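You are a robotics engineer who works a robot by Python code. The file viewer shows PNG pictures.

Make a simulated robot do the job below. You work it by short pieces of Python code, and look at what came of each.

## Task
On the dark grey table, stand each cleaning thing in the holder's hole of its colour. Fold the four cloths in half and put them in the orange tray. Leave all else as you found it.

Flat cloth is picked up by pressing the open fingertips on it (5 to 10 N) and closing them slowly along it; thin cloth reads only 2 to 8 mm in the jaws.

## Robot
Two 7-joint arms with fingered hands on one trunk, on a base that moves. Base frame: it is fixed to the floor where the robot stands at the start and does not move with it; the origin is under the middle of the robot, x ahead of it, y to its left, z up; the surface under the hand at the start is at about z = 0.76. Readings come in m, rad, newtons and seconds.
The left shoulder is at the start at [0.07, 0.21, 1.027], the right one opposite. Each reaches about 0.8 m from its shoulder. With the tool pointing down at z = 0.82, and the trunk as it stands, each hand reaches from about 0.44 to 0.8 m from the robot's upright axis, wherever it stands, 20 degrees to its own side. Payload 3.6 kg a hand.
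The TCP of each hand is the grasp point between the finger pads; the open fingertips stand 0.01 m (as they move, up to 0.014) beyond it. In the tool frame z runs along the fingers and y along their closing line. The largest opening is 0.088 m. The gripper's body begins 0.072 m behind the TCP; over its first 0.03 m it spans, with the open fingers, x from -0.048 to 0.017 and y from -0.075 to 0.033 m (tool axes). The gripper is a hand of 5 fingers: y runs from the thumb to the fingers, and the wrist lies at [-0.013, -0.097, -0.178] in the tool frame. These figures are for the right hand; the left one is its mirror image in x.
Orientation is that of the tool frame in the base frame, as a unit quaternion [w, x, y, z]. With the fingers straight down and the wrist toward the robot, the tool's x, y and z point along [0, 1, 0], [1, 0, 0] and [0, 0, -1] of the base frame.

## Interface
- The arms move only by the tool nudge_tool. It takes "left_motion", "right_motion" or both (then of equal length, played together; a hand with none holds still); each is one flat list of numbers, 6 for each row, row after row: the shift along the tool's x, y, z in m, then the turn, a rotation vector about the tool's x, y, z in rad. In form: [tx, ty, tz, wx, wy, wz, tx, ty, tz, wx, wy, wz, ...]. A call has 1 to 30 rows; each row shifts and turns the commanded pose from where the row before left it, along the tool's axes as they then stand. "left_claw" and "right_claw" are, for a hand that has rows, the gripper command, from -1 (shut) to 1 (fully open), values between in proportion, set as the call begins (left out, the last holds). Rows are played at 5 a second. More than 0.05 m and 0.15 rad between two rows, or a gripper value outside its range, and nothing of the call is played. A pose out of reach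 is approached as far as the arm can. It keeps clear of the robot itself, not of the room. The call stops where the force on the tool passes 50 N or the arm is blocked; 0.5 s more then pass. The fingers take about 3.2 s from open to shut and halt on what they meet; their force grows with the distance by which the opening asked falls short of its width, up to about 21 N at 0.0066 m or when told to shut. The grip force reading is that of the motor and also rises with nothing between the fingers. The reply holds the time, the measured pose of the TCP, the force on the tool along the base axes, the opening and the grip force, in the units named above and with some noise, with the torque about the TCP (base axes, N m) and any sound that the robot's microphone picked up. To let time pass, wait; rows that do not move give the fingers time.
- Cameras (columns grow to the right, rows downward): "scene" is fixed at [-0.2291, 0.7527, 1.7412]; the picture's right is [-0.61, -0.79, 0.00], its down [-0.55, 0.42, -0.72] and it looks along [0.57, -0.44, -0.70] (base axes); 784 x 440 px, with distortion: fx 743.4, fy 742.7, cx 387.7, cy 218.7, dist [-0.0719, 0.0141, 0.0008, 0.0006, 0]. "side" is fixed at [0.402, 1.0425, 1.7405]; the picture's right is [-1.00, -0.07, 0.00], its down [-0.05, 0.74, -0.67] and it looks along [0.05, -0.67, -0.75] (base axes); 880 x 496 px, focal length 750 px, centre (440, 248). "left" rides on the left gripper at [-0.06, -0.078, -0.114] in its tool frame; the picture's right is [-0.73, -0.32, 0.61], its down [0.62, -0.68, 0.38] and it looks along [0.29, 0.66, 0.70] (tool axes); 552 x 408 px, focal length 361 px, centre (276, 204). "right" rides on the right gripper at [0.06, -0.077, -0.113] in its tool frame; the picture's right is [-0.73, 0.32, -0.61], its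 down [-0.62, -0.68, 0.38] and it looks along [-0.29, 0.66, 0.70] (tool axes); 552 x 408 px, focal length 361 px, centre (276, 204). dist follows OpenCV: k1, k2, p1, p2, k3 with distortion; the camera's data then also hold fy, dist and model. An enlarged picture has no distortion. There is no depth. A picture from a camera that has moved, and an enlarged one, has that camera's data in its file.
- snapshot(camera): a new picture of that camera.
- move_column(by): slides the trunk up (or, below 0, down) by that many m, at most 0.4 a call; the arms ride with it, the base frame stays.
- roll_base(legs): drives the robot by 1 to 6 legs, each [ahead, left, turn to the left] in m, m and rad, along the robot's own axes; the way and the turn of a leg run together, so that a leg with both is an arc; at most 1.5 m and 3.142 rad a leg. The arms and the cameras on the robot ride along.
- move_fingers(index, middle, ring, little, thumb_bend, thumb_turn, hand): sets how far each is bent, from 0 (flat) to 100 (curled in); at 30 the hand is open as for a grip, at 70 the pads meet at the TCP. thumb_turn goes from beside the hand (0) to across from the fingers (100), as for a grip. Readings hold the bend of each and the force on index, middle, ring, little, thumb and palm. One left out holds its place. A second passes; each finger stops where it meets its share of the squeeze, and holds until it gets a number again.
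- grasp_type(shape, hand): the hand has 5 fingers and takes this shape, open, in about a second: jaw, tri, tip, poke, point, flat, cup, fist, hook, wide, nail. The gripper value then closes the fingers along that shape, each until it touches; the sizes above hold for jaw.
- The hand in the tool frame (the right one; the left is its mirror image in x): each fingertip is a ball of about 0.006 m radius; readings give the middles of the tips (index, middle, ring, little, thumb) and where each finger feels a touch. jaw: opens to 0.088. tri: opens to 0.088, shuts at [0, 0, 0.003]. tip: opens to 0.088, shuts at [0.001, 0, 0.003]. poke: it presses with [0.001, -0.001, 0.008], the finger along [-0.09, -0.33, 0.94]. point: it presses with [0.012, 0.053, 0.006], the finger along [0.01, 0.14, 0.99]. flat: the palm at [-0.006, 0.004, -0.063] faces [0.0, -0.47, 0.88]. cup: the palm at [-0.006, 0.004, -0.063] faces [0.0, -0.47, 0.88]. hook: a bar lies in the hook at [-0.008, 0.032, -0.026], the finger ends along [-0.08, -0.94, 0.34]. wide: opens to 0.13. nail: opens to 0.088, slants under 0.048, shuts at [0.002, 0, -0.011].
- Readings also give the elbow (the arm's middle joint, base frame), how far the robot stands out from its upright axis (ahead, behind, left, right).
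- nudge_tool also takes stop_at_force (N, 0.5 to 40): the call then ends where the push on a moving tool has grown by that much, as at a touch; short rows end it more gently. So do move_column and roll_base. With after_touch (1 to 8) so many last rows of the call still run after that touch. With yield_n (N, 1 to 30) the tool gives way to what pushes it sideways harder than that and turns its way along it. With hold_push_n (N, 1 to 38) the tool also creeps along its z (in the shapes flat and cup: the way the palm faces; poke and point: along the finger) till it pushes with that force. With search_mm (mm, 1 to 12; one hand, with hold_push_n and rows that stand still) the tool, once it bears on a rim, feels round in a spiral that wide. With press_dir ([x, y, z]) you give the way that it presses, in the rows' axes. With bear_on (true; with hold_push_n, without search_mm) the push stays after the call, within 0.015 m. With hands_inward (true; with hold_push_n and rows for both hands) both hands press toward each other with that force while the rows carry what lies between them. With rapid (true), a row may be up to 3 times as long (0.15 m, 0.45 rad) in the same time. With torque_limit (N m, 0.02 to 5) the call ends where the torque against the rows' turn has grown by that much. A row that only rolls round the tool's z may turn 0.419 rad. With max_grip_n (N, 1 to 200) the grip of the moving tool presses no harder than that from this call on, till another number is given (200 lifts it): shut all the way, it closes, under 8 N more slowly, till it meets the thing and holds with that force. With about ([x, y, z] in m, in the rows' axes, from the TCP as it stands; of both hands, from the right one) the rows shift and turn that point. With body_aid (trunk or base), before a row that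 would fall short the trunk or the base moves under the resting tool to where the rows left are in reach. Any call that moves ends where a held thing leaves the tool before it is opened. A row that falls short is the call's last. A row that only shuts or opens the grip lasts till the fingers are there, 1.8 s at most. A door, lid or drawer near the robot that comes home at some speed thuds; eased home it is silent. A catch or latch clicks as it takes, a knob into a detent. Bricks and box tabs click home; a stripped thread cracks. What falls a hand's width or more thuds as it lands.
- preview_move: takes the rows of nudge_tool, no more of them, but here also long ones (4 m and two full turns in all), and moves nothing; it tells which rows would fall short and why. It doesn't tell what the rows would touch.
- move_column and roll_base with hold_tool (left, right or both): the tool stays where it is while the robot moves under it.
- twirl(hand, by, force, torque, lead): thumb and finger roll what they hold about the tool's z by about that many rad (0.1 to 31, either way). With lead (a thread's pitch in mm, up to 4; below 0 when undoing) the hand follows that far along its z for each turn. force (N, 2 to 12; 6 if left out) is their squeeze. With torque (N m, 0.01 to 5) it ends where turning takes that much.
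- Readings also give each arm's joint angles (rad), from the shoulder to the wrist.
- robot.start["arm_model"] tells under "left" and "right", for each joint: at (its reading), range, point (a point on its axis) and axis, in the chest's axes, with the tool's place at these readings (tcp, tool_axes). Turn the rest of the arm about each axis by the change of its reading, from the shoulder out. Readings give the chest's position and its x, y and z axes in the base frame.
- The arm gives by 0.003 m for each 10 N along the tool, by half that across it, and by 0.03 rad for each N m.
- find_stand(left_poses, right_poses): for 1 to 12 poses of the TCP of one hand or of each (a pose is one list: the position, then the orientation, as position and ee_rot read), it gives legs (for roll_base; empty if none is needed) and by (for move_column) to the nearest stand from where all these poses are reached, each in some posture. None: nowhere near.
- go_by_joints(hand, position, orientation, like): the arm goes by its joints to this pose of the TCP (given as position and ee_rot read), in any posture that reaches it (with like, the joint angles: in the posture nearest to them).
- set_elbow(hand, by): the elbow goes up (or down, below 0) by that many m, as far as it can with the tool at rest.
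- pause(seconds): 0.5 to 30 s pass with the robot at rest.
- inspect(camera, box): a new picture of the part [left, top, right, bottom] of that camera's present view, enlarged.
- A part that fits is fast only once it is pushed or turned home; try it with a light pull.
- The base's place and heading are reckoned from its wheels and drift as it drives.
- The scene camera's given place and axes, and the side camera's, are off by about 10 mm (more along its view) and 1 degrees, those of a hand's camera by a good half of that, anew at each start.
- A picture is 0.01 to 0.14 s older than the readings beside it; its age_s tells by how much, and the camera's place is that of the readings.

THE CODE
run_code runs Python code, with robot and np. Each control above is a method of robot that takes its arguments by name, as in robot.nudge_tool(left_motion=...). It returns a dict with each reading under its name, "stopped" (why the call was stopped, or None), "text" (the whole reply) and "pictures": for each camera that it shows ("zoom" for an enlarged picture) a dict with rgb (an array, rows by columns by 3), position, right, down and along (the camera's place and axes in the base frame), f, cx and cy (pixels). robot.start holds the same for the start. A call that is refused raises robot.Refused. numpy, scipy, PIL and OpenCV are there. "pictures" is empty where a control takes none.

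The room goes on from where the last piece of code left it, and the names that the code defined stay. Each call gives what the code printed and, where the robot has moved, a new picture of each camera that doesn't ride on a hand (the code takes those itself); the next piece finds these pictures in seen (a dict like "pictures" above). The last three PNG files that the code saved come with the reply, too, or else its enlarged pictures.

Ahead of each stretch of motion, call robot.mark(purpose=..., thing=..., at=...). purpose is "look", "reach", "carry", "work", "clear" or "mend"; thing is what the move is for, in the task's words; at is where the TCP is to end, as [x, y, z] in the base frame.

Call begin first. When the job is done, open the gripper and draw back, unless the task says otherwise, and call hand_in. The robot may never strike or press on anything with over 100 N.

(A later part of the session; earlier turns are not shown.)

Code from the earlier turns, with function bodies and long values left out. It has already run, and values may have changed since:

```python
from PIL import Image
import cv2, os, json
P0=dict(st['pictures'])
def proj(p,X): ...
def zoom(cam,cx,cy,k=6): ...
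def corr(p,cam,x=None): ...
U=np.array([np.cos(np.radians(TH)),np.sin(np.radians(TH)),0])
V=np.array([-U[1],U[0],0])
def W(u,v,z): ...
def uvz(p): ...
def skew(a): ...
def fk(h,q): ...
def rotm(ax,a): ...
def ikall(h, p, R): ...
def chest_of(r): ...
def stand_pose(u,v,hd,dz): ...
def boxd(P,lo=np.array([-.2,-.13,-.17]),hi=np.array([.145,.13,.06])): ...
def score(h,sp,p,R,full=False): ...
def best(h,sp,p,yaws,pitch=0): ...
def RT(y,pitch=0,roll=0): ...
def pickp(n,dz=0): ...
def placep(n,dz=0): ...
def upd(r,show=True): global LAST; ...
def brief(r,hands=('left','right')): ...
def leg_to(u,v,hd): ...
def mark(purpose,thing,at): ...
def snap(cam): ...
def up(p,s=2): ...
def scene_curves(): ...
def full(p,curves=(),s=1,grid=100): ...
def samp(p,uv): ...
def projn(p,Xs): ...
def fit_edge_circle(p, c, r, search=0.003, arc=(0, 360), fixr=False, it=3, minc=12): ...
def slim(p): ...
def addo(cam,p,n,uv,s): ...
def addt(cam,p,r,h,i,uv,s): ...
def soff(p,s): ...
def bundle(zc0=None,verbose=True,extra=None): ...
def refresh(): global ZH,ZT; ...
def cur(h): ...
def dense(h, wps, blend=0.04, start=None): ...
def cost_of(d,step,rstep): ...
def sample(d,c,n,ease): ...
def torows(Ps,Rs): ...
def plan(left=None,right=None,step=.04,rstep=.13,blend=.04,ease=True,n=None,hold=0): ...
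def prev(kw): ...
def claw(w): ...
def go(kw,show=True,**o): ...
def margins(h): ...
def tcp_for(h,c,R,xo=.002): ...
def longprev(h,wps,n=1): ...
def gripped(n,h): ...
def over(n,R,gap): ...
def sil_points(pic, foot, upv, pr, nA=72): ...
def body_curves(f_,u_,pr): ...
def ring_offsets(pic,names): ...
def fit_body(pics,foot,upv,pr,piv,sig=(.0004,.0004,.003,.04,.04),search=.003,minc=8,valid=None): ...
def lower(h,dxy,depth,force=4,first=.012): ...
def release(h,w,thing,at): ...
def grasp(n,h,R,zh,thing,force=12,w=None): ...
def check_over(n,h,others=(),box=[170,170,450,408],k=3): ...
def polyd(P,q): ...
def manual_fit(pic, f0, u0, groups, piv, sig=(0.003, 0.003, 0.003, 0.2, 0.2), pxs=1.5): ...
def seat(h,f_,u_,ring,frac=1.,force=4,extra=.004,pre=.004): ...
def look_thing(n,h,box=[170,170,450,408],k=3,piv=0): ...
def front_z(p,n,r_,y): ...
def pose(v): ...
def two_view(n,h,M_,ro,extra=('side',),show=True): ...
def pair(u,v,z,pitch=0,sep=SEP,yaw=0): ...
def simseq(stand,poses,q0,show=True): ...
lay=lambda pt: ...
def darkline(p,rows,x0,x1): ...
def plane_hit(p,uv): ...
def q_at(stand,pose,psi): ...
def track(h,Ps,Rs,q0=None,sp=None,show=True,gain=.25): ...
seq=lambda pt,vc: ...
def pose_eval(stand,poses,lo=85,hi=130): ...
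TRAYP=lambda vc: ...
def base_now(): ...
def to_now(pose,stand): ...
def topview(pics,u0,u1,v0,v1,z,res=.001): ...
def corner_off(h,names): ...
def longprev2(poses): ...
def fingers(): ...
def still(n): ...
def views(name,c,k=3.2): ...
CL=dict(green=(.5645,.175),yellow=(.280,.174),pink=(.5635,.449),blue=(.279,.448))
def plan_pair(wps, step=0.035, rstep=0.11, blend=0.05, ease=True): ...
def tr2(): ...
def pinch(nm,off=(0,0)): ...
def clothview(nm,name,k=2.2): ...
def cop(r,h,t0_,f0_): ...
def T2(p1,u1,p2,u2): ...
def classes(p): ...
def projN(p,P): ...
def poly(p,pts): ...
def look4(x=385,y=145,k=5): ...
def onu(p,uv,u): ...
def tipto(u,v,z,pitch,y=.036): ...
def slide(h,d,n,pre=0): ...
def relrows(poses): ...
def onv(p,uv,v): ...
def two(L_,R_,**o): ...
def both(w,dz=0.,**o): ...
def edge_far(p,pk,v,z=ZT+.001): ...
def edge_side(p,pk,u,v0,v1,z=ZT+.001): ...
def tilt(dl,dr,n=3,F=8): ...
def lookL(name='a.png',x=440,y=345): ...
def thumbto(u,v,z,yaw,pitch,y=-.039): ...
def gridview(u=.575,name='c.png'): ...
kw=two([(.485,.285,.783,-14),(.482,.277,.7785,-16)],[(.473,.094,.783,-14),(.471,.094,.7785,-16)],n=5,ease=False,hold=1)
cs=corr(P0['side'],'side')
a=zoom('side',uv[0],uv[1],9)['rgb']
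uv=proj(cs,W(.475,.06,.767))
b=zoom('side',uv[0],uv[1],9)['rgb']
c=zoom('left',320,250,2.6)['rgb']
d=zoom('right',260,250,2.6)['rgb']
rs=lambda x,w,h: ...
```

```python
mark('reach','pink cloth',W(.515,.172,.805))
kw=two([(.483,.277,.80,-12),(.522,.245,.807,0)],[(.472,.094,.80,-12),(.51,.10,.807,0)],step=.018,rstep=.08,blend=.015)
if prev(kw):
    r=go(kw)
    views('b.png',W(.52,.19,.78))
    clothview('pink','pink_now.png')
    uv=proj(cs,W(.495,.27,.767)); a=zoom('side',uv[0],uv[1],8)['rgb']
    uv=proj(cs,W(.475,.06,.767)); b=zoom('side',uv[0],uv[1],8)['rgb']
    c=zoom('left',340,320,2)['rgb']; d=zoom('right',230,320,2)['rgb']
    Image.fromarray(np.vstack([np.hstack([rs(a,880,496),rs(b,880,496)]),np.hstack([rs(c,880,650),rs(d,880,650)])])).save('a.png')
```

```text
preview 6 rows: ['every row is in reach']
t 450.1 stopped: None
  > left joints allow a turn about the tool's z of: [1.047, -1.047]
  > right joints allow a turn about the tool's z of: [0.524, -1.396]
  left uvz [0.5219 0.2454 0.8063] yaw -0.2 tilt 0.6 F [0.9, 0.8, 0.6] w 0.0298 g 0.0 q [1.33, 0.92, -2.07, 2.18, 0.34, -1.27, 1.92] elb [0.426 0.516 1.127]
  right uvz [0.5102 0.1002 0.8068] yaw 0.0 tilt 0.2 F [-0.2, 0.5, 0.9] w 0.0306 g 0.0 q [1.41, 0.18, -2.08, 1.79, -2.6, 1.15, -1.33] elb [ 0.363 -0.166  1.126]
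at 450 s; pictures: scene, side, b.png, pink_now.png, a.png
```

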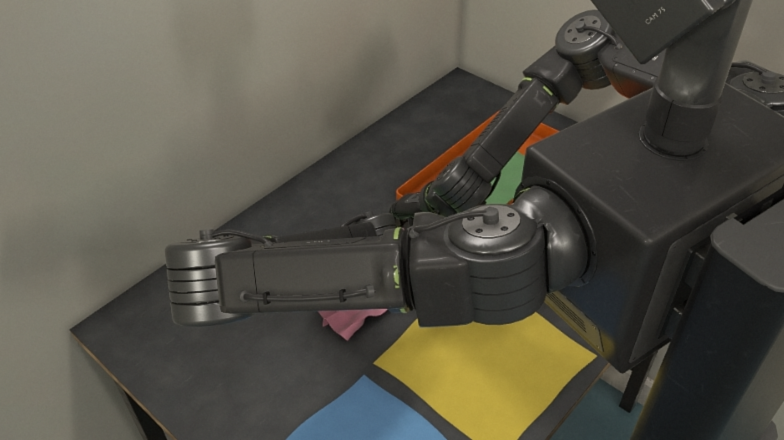

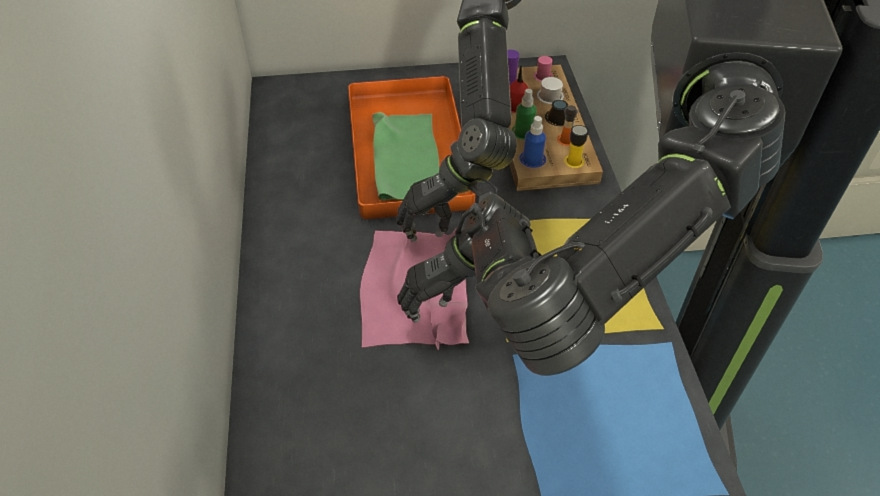

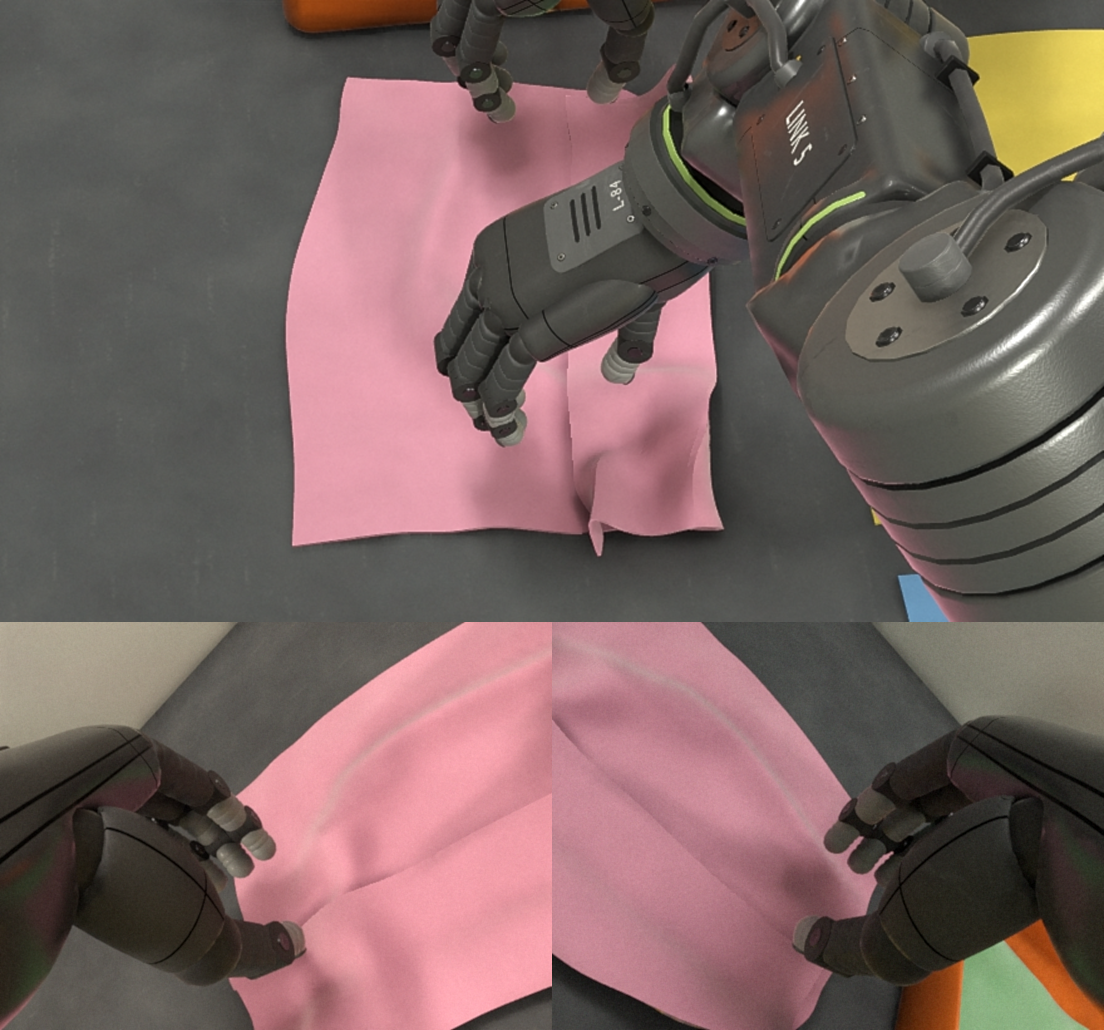

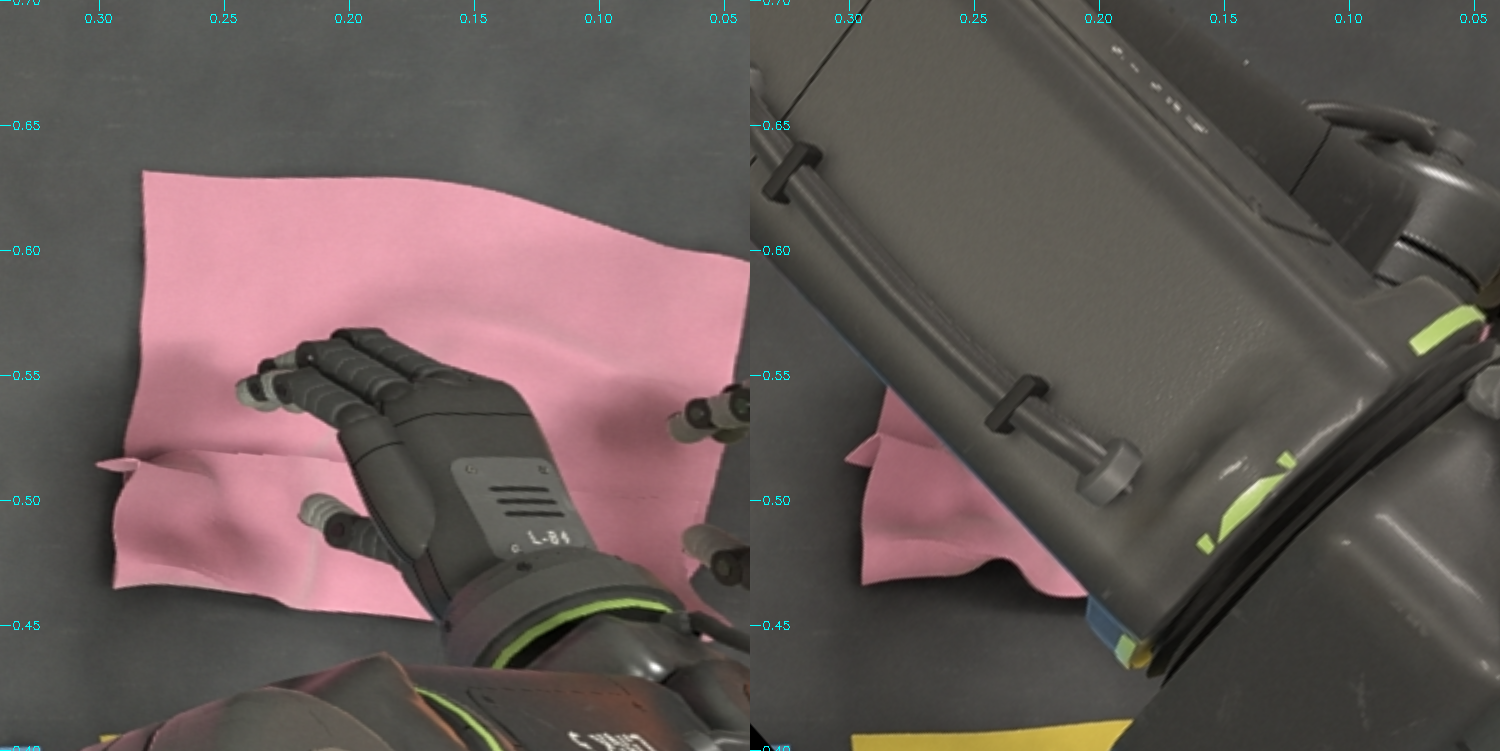

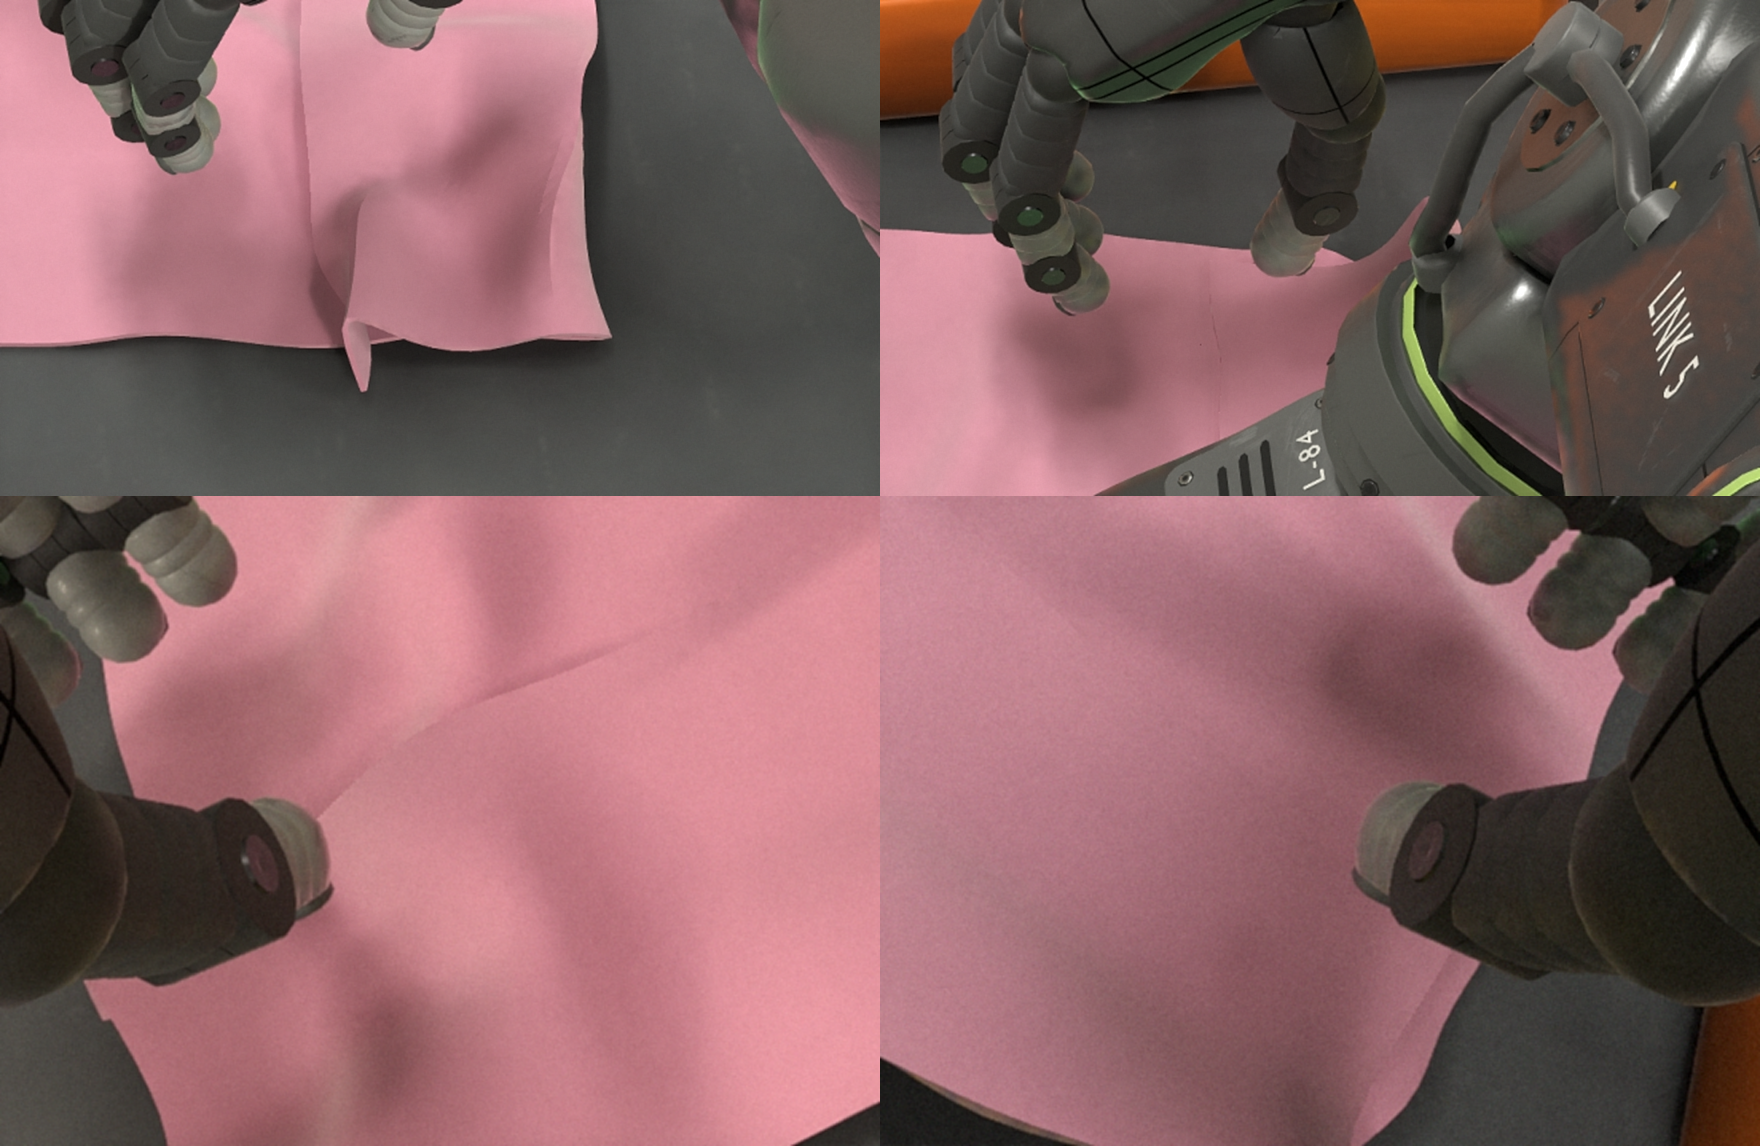

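```python
mark('reach','pink cloth',W(.518,.172,.772))
kw=two([(.526,.247,.776,.3)],[(.508,.098,.776,1.5)],step=.012)
r=go(kw,left_claw=claw(.014),right_claw=claw(.014),show=False)
r=go(still(1),show=False); fingers()
T0={h:(np.array(r[h+'_torque']),np.array(r[h+'_wrist_force'])) for h in('left','right')}
mark('work','pink cloth',W(.482,.172,.772))
r=go(still(5),hold_push_n=5); fingers()
[cop(r,h,*T0[h]) for h in('left','right')]
views('b.png',W(.52,.19,.78))
```

```text
left tips [[-0.005, 0.0133, 0.0045], [0.0092, 0.013, 0.0029], [0.0228, 0.0129, 0.0007], [-0.0002, -0.0144, 0.0029]] f [0.0, 0.0, 0.0, 0.1, 0.0, 0.0]
  right tips [[0.0046, 0.0132, 0.0033], [-0.009, 0.013, 0.0024], [-0.0224, 0.0134, 0.0], [0.0011, -0.0128, 0.0017]] f [0.1, 0.0, 0.0, 0.0, 0.0, 0.1]
t 453.3 stopped: None
  > left joints allow a turn about the tool's z of: [1.222, -1.047]
  > right joints allow a turn about the tool's z of: [0.524, -1.396]
  left uvz [0.5261 0.2469 0.7715] yaw 0.0 tilt 0.5 F [0.1, 0.6, 3.8] w 0.0131 g 0.2 q [1.24, 0.87, -2.07, 2.08, 0.25, -1.23, 1.97] elb [0.426 0.507 1.106]
  right uvz [0.5076 0.0976 0.7719] yaw -0.1 tilt 1.2 F [1.0, 0.5, 1.4] w 0.0144 g 0.0 q [1.33, 0.16, -2.12, 1.73, -2.7, 1.13, -1.29] elb [ 0.359 -0.159  1.102]
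  left tips [[-0.005, 0.0133, 0.0045], [0.0092, 0.013, 0.0029], [0.0228, 0.0129, 0.0007], [-0.0001, -0.0134, 0.0022]] f [0.0, 0.0, 0.0, 0.0, 0.1, 0.1]
  right tips [[0.0046, 0.0132, 0.0033], [-0.009, 0.013, 0.0024], [-0.0224, 0.0134, 0.0], [0.0011, -0.0128, 0.0017]] f [0.0, 0.0, 0.0, 0.1, 0.0, 0.0]
left force [0.3 0.4 3.1] torque [-0.03  0.12 -0.03] centre of pressure along u -0.039
right force [ 0.7 -0.   0.7] torque [0.02 0.08 0.01] centre of pressure along u -0.121
at 453 s; pictures: scene, side, b.png
```

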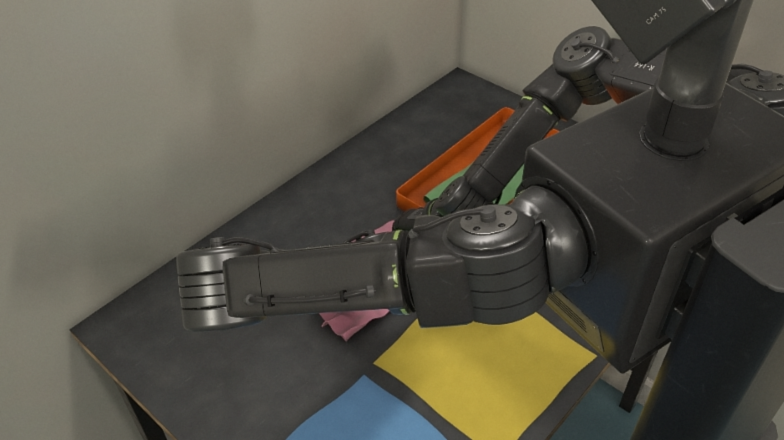

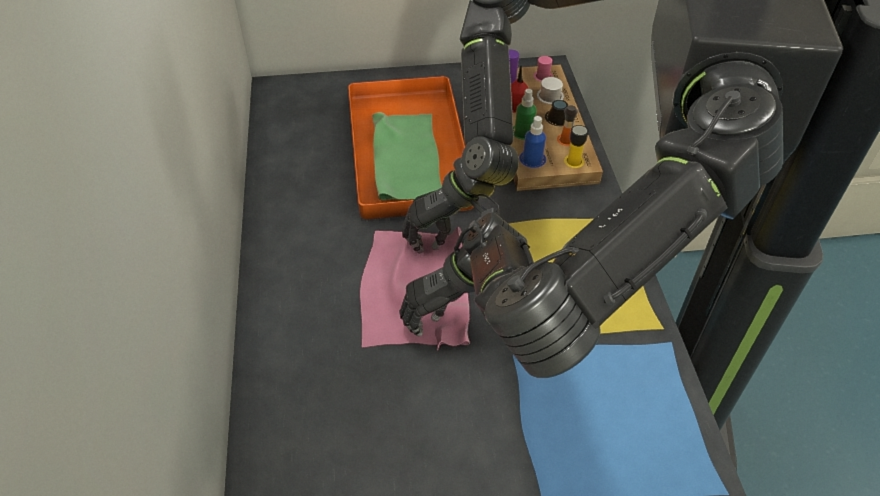

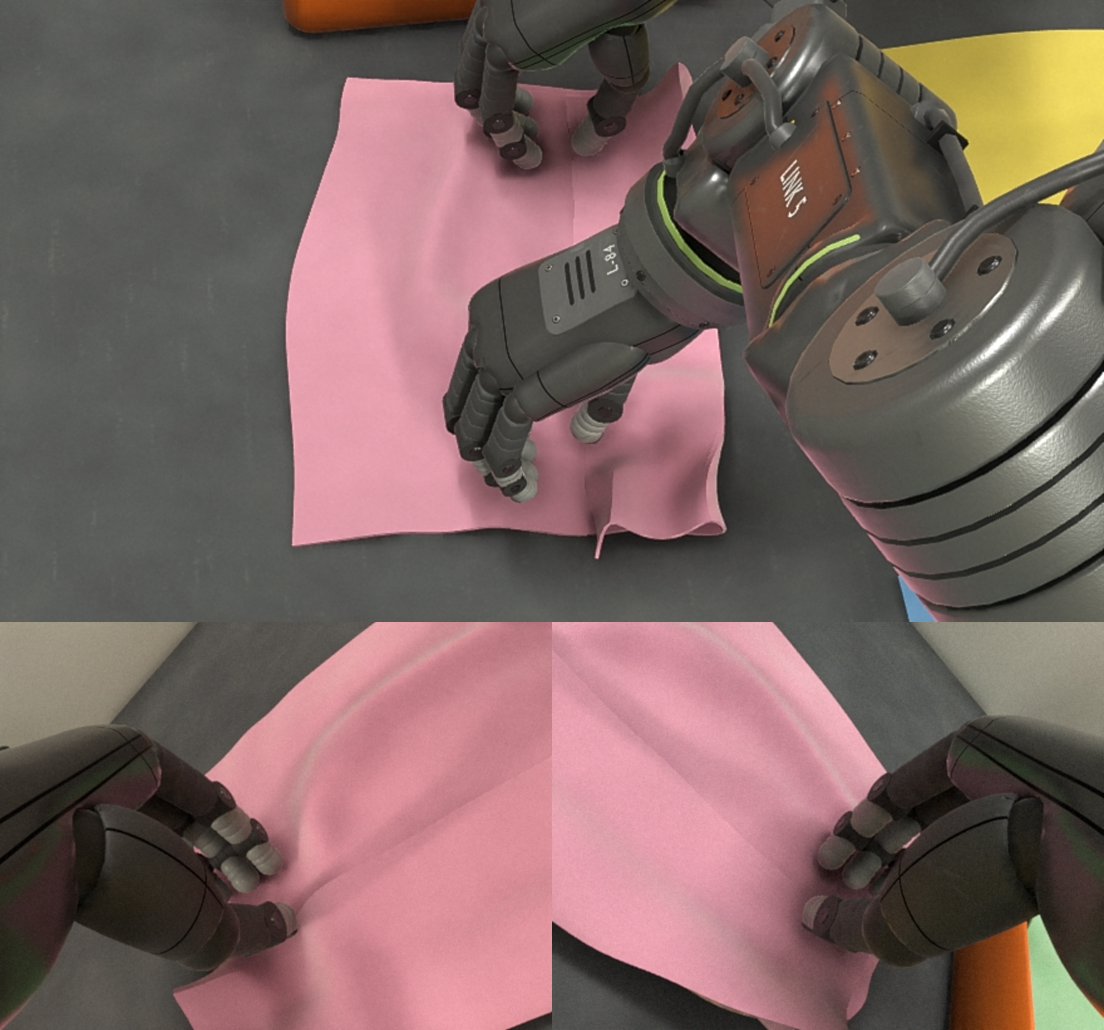

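```python
r=go(still(4),hold_push_n=5)
[cop(r,h,*T0[h]) for h in('left','right')]
kw={}
for h in('left','right'):
    R=cur(h)[1]; kw[h+'_motion']=[float(x) for k in range(14) for x in list(R.T@(-U*.0027))+[0,0,0]]
r=go(kw,hold_push_n=5,left_claw=1,right_claw=1); fingers()
[cop(r,h,*T0[h]) for h in('left','right')]
views('b.png',W(.49,.19,.78))
clothview('pink','pink_now.png')
```

```text
t 454.4 stopped: None
  > left joints allow a turn about the tool's z of: [1.222, -1.047]
  > right joints allow a turn about the tool's z of: [0.524, -1.396]
  left uvz [0.5262 0.2465 0.7712] yaw 0.0 tilt 0.4 F [-0.6, 1.0, 5.1] w 0.0135 g 0.0 q [1.24, 0.87, -2.07, 2.07, 0.25, -1.23, 1.97] elb [0.426 0.506 1.106]
  right uvz [0.5078 0.0976 0.7717] yaw 0.0 tilt 1.1 F [1.2, 0.0, 3.3] w 0.0143 g 0.0 q [1.33, 0.16, -2.12, 1.72, -2.69, 1.13, -1.29] elb [ 0.359 -0.159  1.102]
left force [-0.3  0.9  4.4] torque [-0.01  0.1  -0.03] centre of pressure along u -0.023
right force [ 0.8 -0.6  2.6] torque [-0.01  0.12  0.01] centre of pressure along u -0.050
t 457.9 stopped: None
  > left joints allow a turn about the tool's z of: [1.222, -0.873]
  > right joints allow a turn about the tool's z of: [0.524, -1.396]
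  left uvz [0.4897 0.2464 0.7695] yaw 0.0 tilt 0.7 F [3.8, 1.5, 6.8] w 0.087 g 0.1 q [1.18, 0.88, -2.08, 2.17, 0.17, -1.33, 2.02] elb [0.419 0.509 1.094]
  right uvz [0.4702 0.0973 0.7694] yaw -0.1 tilt 1.4 F [2.4, 0.5, 3.9] w 0.0852 g 0.0 q [1.31, 0.18, -2.14, 1.85, -2.76, 1.23, -1.22] elb [ 0.353 -0.166  1.095]
  left tips [[-0.0052, 0.0484, 0.0037], [0.0088, 0.051, 0.0034], [0.0232, 0.0509, 0.0002], [0.0, -0.0507, 0.0008]] f [0.1, 0.0, 0.1, 0.0, 0.1, 0.1]
  right tips [[0.0046, 0.0477, 0.0027], [-0.0084, 0.0496, 0.0034], [-0.023, 0.0505, 0.0003], [-0.0011, -0.0517, 0.0001]] f [0.0, 0.0, 0.1, 0.0, 0.0, 0.0]
left force [4.1 0.5 6.1] torque [-0.02  0.   -0.06] centre of pressure along u -0.007
right force [ 2.1 -0.3  3.2] torque [0.01 0.21 0.01] centre of pressure along u -0.072
at 458 s; pictures: scene, side, b.png, pink_now.png
```

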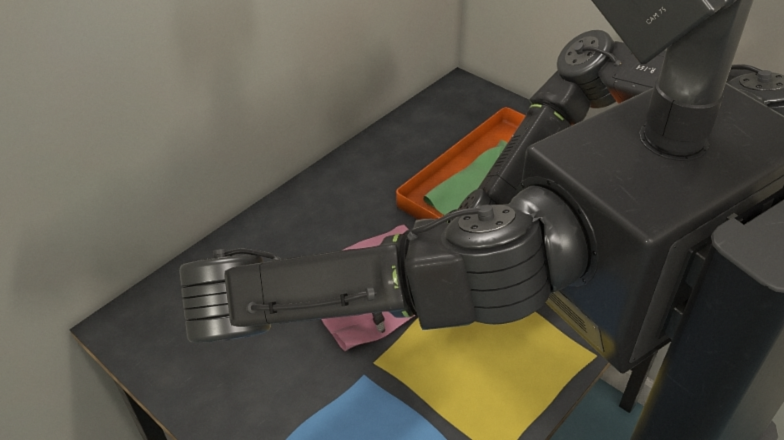

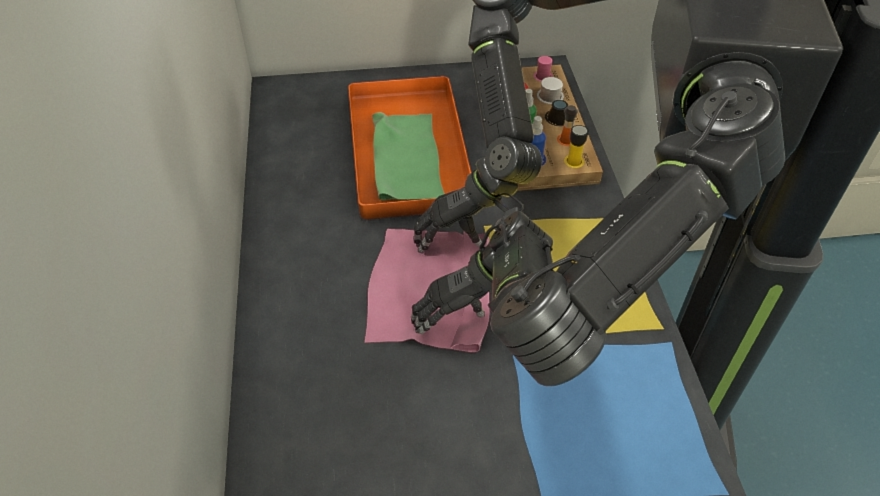

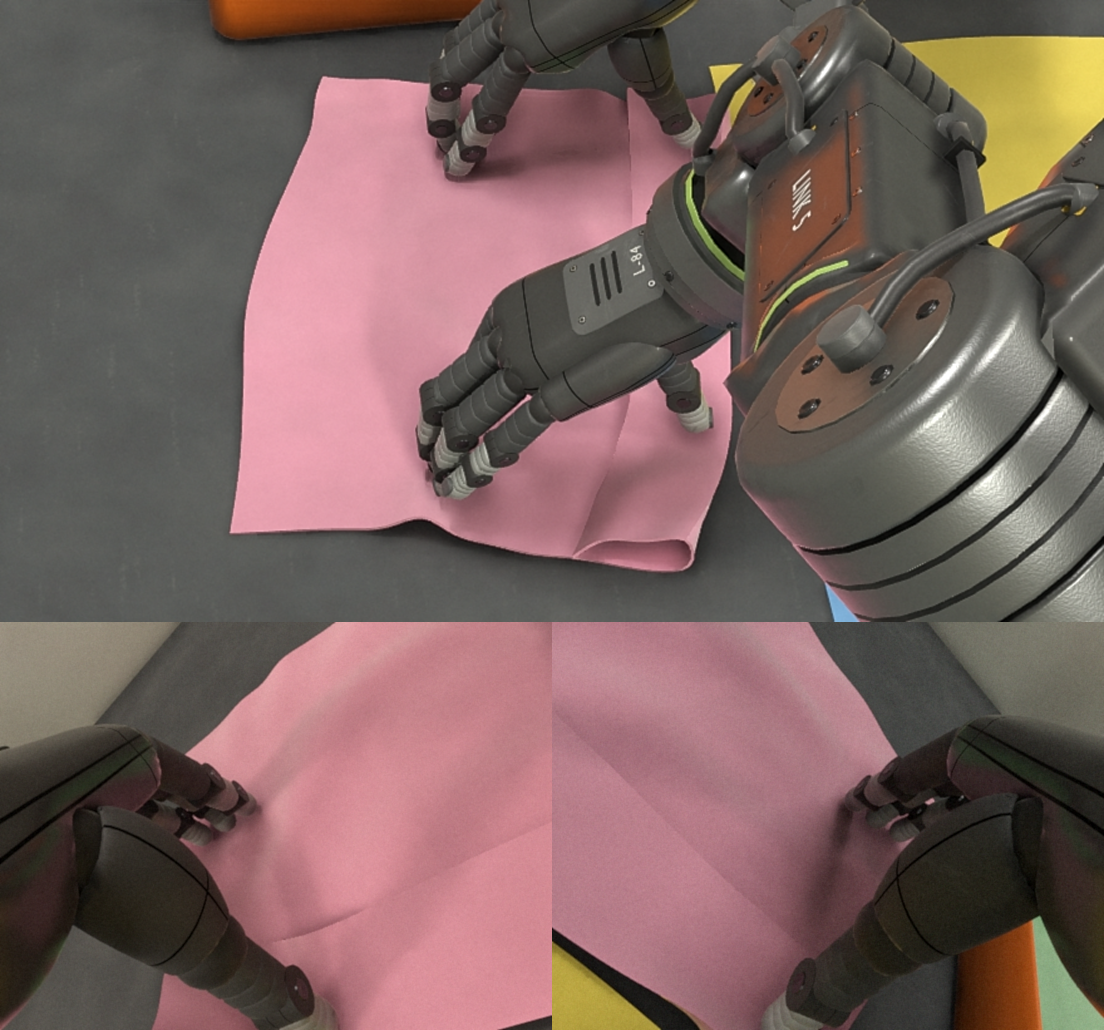

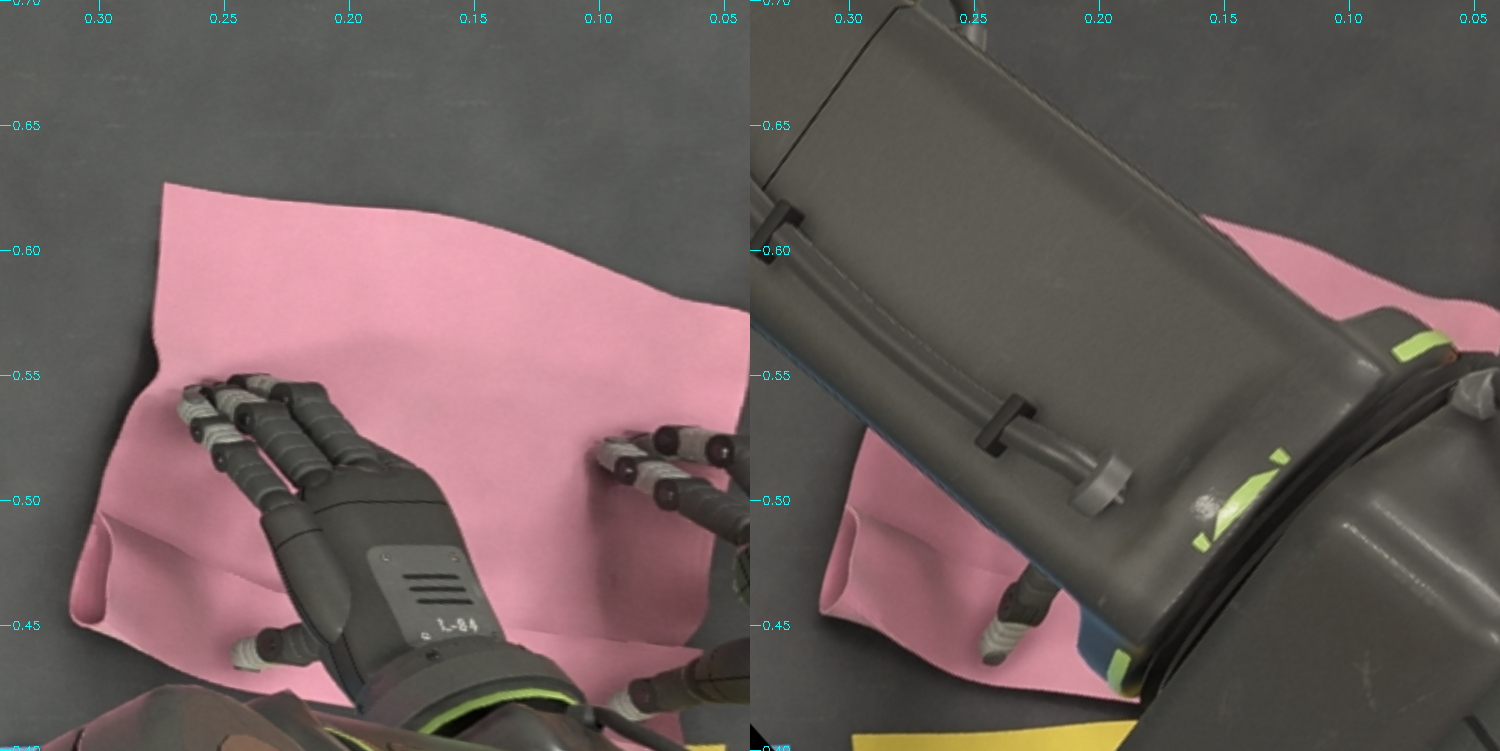

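```python
mark('work','pink cloth',W(.525,.182,.77))
d=U*.045+V*.01
r=go(dict(left_motion=slide('left',d,6),right_motion=slide('right',d,6)),hold_push_n=4)
CL['pink']=(.55,.18)
clothview('pink','pink_now.png')
```

```text
t 459.7 stopped: None
  > left joints allow a turn about the tool's z of: [1.222, -1.222]
  > right joints allow a turn about the tool's z of: [0.524, -1.396]
  left uvz [0.533  0.2568 0.77  ] yaw 0.0 tilt 0.4 F [0.2, 0.3, 1.7] w 0.0825 g 0.0 q [1.22, 0.91, -2.04, 2.06, 0.25, -1.2, 1.93] elb [0.42  0.515 1.105]
  right uvz [0.5153 0.1076 0.7692] yaw -0.1 tilt 1.2 F [-2.0, -0.7, 5.3] w 0.0872 g 0.1 q [1.32, 0.12, -2.11, 1.67, -2.68, 1.12, -1.3] elb [ 0.361 -0.148  1.099]
at 461 s; pictures: scene, side, pink_now.png
```

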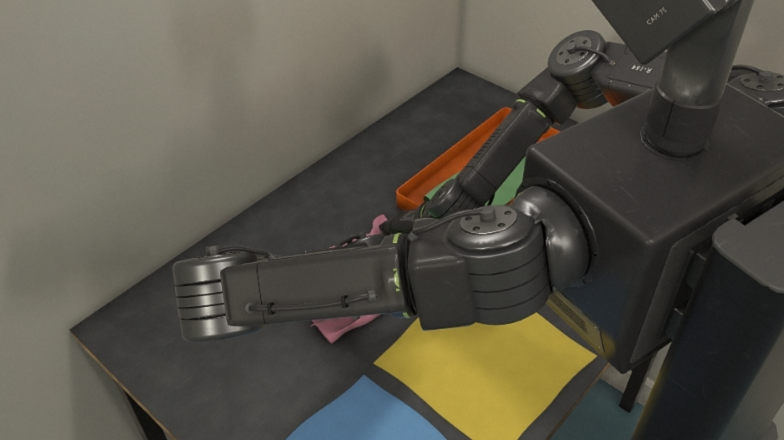

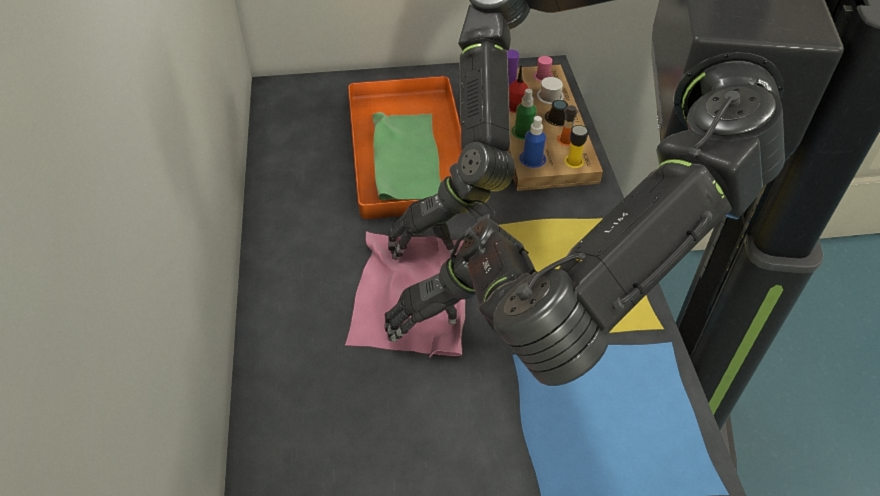

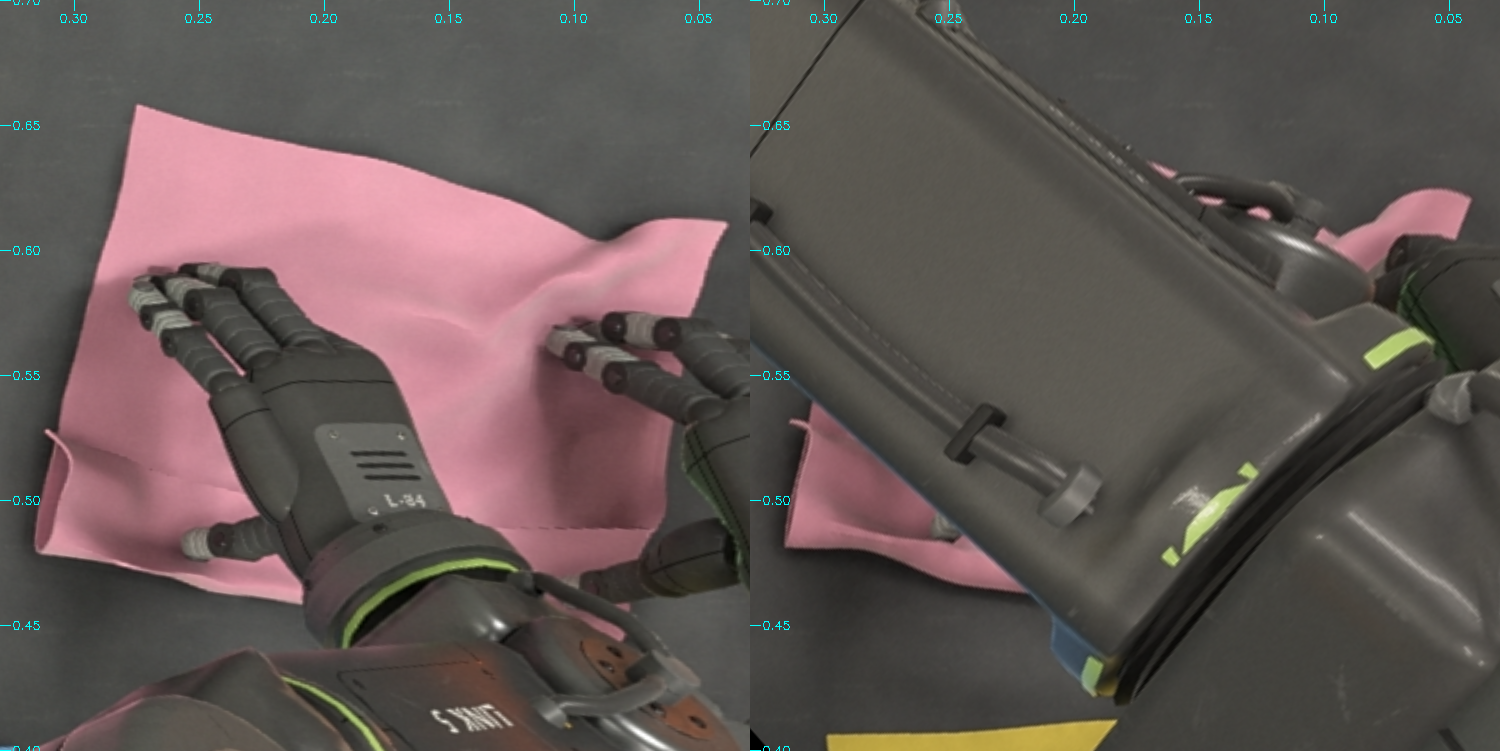

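```python
mark('reach','pink cloth',W(.511,.185,.772))
go(two([(.533,.259,.789,0)],[(.514,.106,.789,.3)],n=2,ease=False),show=False)
kw=two([(.523,.269,.791,0),(.523,.269,.789,0)],[(.499,.102,.791,.3),(.499,.102,.789,.3)],n=10,ease=False)
go(kw,left_claw=claw(.014),right_claw=claw(.014),show=False)
r=go(two([(.523,.269,.774,0)],[(.499,.102,.774,.3)],n=3,ease=False,hold=1),show=False); fingers()
T0={h:(np.array(r[h+'_torque']),np.array(r[h+'_wrist_force'])) for h in('left','right')}
mark('work','pink cloth',W(.475,.185,.77))
r=go(still(6),hold_push_n=6); fingers()
[cop(r,h,*T0[h]) for h in('left','right')]
views('b.png',W(.50,.19,.78))
```

```text
left tips [[-0.0048, 0.0128, 0.0029], [0.0096, 0.0136, 0.0027], [0.0233, 0.0142, 0.0002], [0.0004, -0.0133, 0.0027]] f [0.0, 0.1, 0.0, 0.0, 0.1, 0.1]
  right tips [[0.006, 0.0133, 0.0029], [-0.0088, 0.013, 0.0032], [-0.0231, 0.0147, 0.0003], [-0.0002, -0.0136, 0.0025]] f [0.0, 0.0, 0.0, 0.0, 0.0, 0.1]
t 468.7 stopped: None
  > left joints allow a turn about the tool's z of: [1.222, -1.222]
  > right joints allow a turn about the tool's z of: [0.873, -1.396]
  left uvz [0.5229 0.269  0.7709] yaw 0.0 tilt 0.3 F [0.7, 1.7, 4.0] w 0.0159 g 0.1 q [1.2, 0.96, -2.03, 2.1, 0.23, -1.2, 1.91] elb [0.41  0.528 1.106]
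  right uvz [0.4992 0.1022 0.7717] yaw -0.1 tilt 0.2 F [-0.4, 0.1, 5.7] w 0.0137 g 0.1 q [1.33, 0.15, -2.12, 1.74, -2.68, 1.14, -1.29] elb [ 0.359 -0.157  1.101]
  left tips [[-0.0048, 0.0128, 0.0029], [0.009, 0.0115, 0.0032], [0.0233, 0.0142, 0.0002], [0.0008, -0.013, 0.0025]] f [0.0, 0.1, 0.0, 0.0, 0.0, 0.0]
  right tips [[0.006, 0.0133, 0.0029], [-0.0088, 0.013, 0.0032], [-0.0231, 0.0147, 0.0003], [-0.0002, -0.0136, 0.0025]] f [0.0, 0.0, 0.1, 0.1, 0.0, 0.1]
left force [0.3 1.1 3. ] torque [-0.01  0.04 -0.03] centre of pressure along u -0.015
right force [-0.7 -0.5  4.5] torque [0.06 0.1  0.04] centre of pressure along u -0.021
at 469 s; pictures: scene, side, b.png
```

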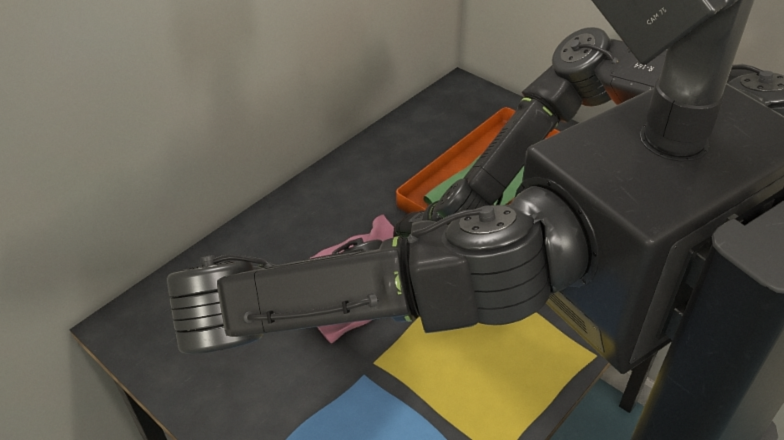

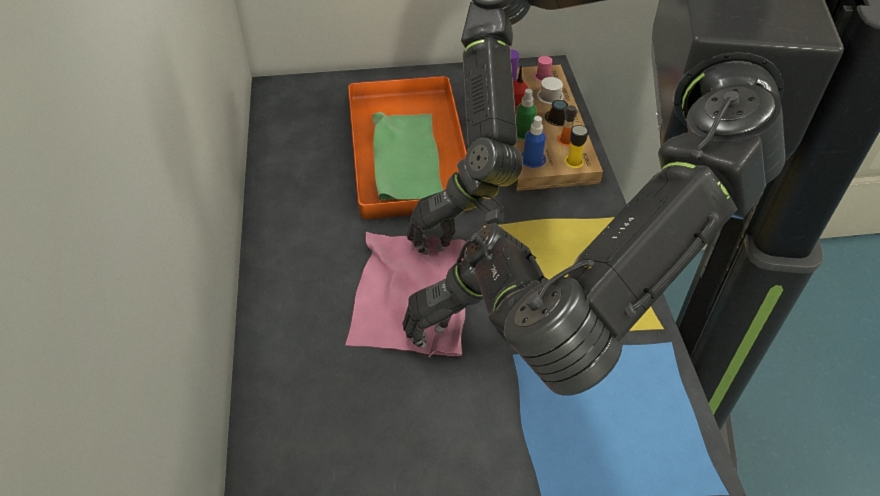

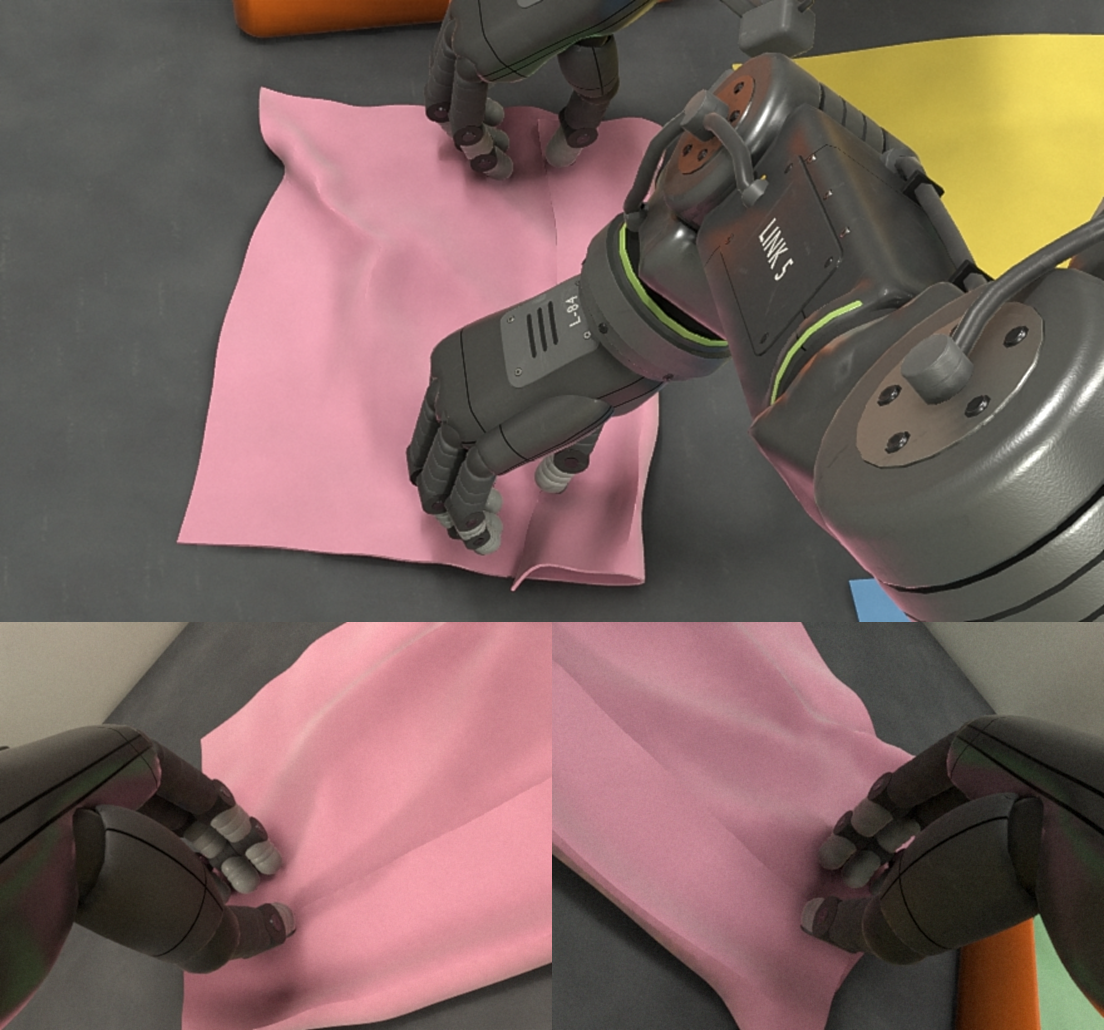

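```python
kw={}
for h in('left','right'):
    R=cur(h)[1]; kw[h+'_motion']=[float(x) for k in range(14) for x in list(R.T@(-U*.0026))+[0,0,0]]
r=go(kw,hold_push_n=6,left_claw=1,right_claw=1); fingers()
[cop(r,h,*T0[h]) for h in('left','right')]
views('b.png',W(.49,.19,.78))
CL['pink']=(.52,.18)
clothview('pink','pink_now.png')
```

```text
t 472.2 stopped: None
  > left joints allow a turn about the tool's z of: [1.222, -0.175]
  > right joints allow a turn about the tool's z of: [0.873, -1.396]
  left uvz [0.4878 0.269  0.7701] yaw 0.0 tilt 0.6 F [3.4, 1.9, 6.6] w 0.0845 g 0.1 q [1.13, 0.97, -2.04, 2.19, 0.13, -1.3, 1.97] elb [0.402 0.533 1.095]
  right uvz [0.4633 0.1024 0.7694] yaw -0.1 tilt 0.6 F [2.7, 1.2, 5.6] w 0.0859 g 0.1 q [1.3, 0.18, -2.14, 1.86, -2.75, 1.24, -1.21] elb [ 0.354 -0.164  1.093]
  left tips [[-0.0047, 0.0487, 0.002], [0.0097, 0.048, 0.0029], [0.0232, 0.05, 0.0011], [-0.0014, -0.051, 0.0011]] f [0.0, 0.0, 0.0, 0.0, 0.1, 0.1]
  right tips [[0.005, 0.0476, 0.0026], [-0.0093, 0.0507, 0.0022], [-0.0228, 0.0513, 0.0002], [0.0005, -0.0505, 0.0009]] f [0.1, 0.0, 0.0, 0.1, 0.0, 0.0]
left force [3.  0.7 5.6] torque [-0.01 -0.36 -0.09] centre of pressure along u 0.060
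right force [2.5 0.  4.4] torque [-0.04 -0.23  0.01] centre of pressure along u 0.046
at 472 s; pictures: scene, side, b.png, pink_now.png
```

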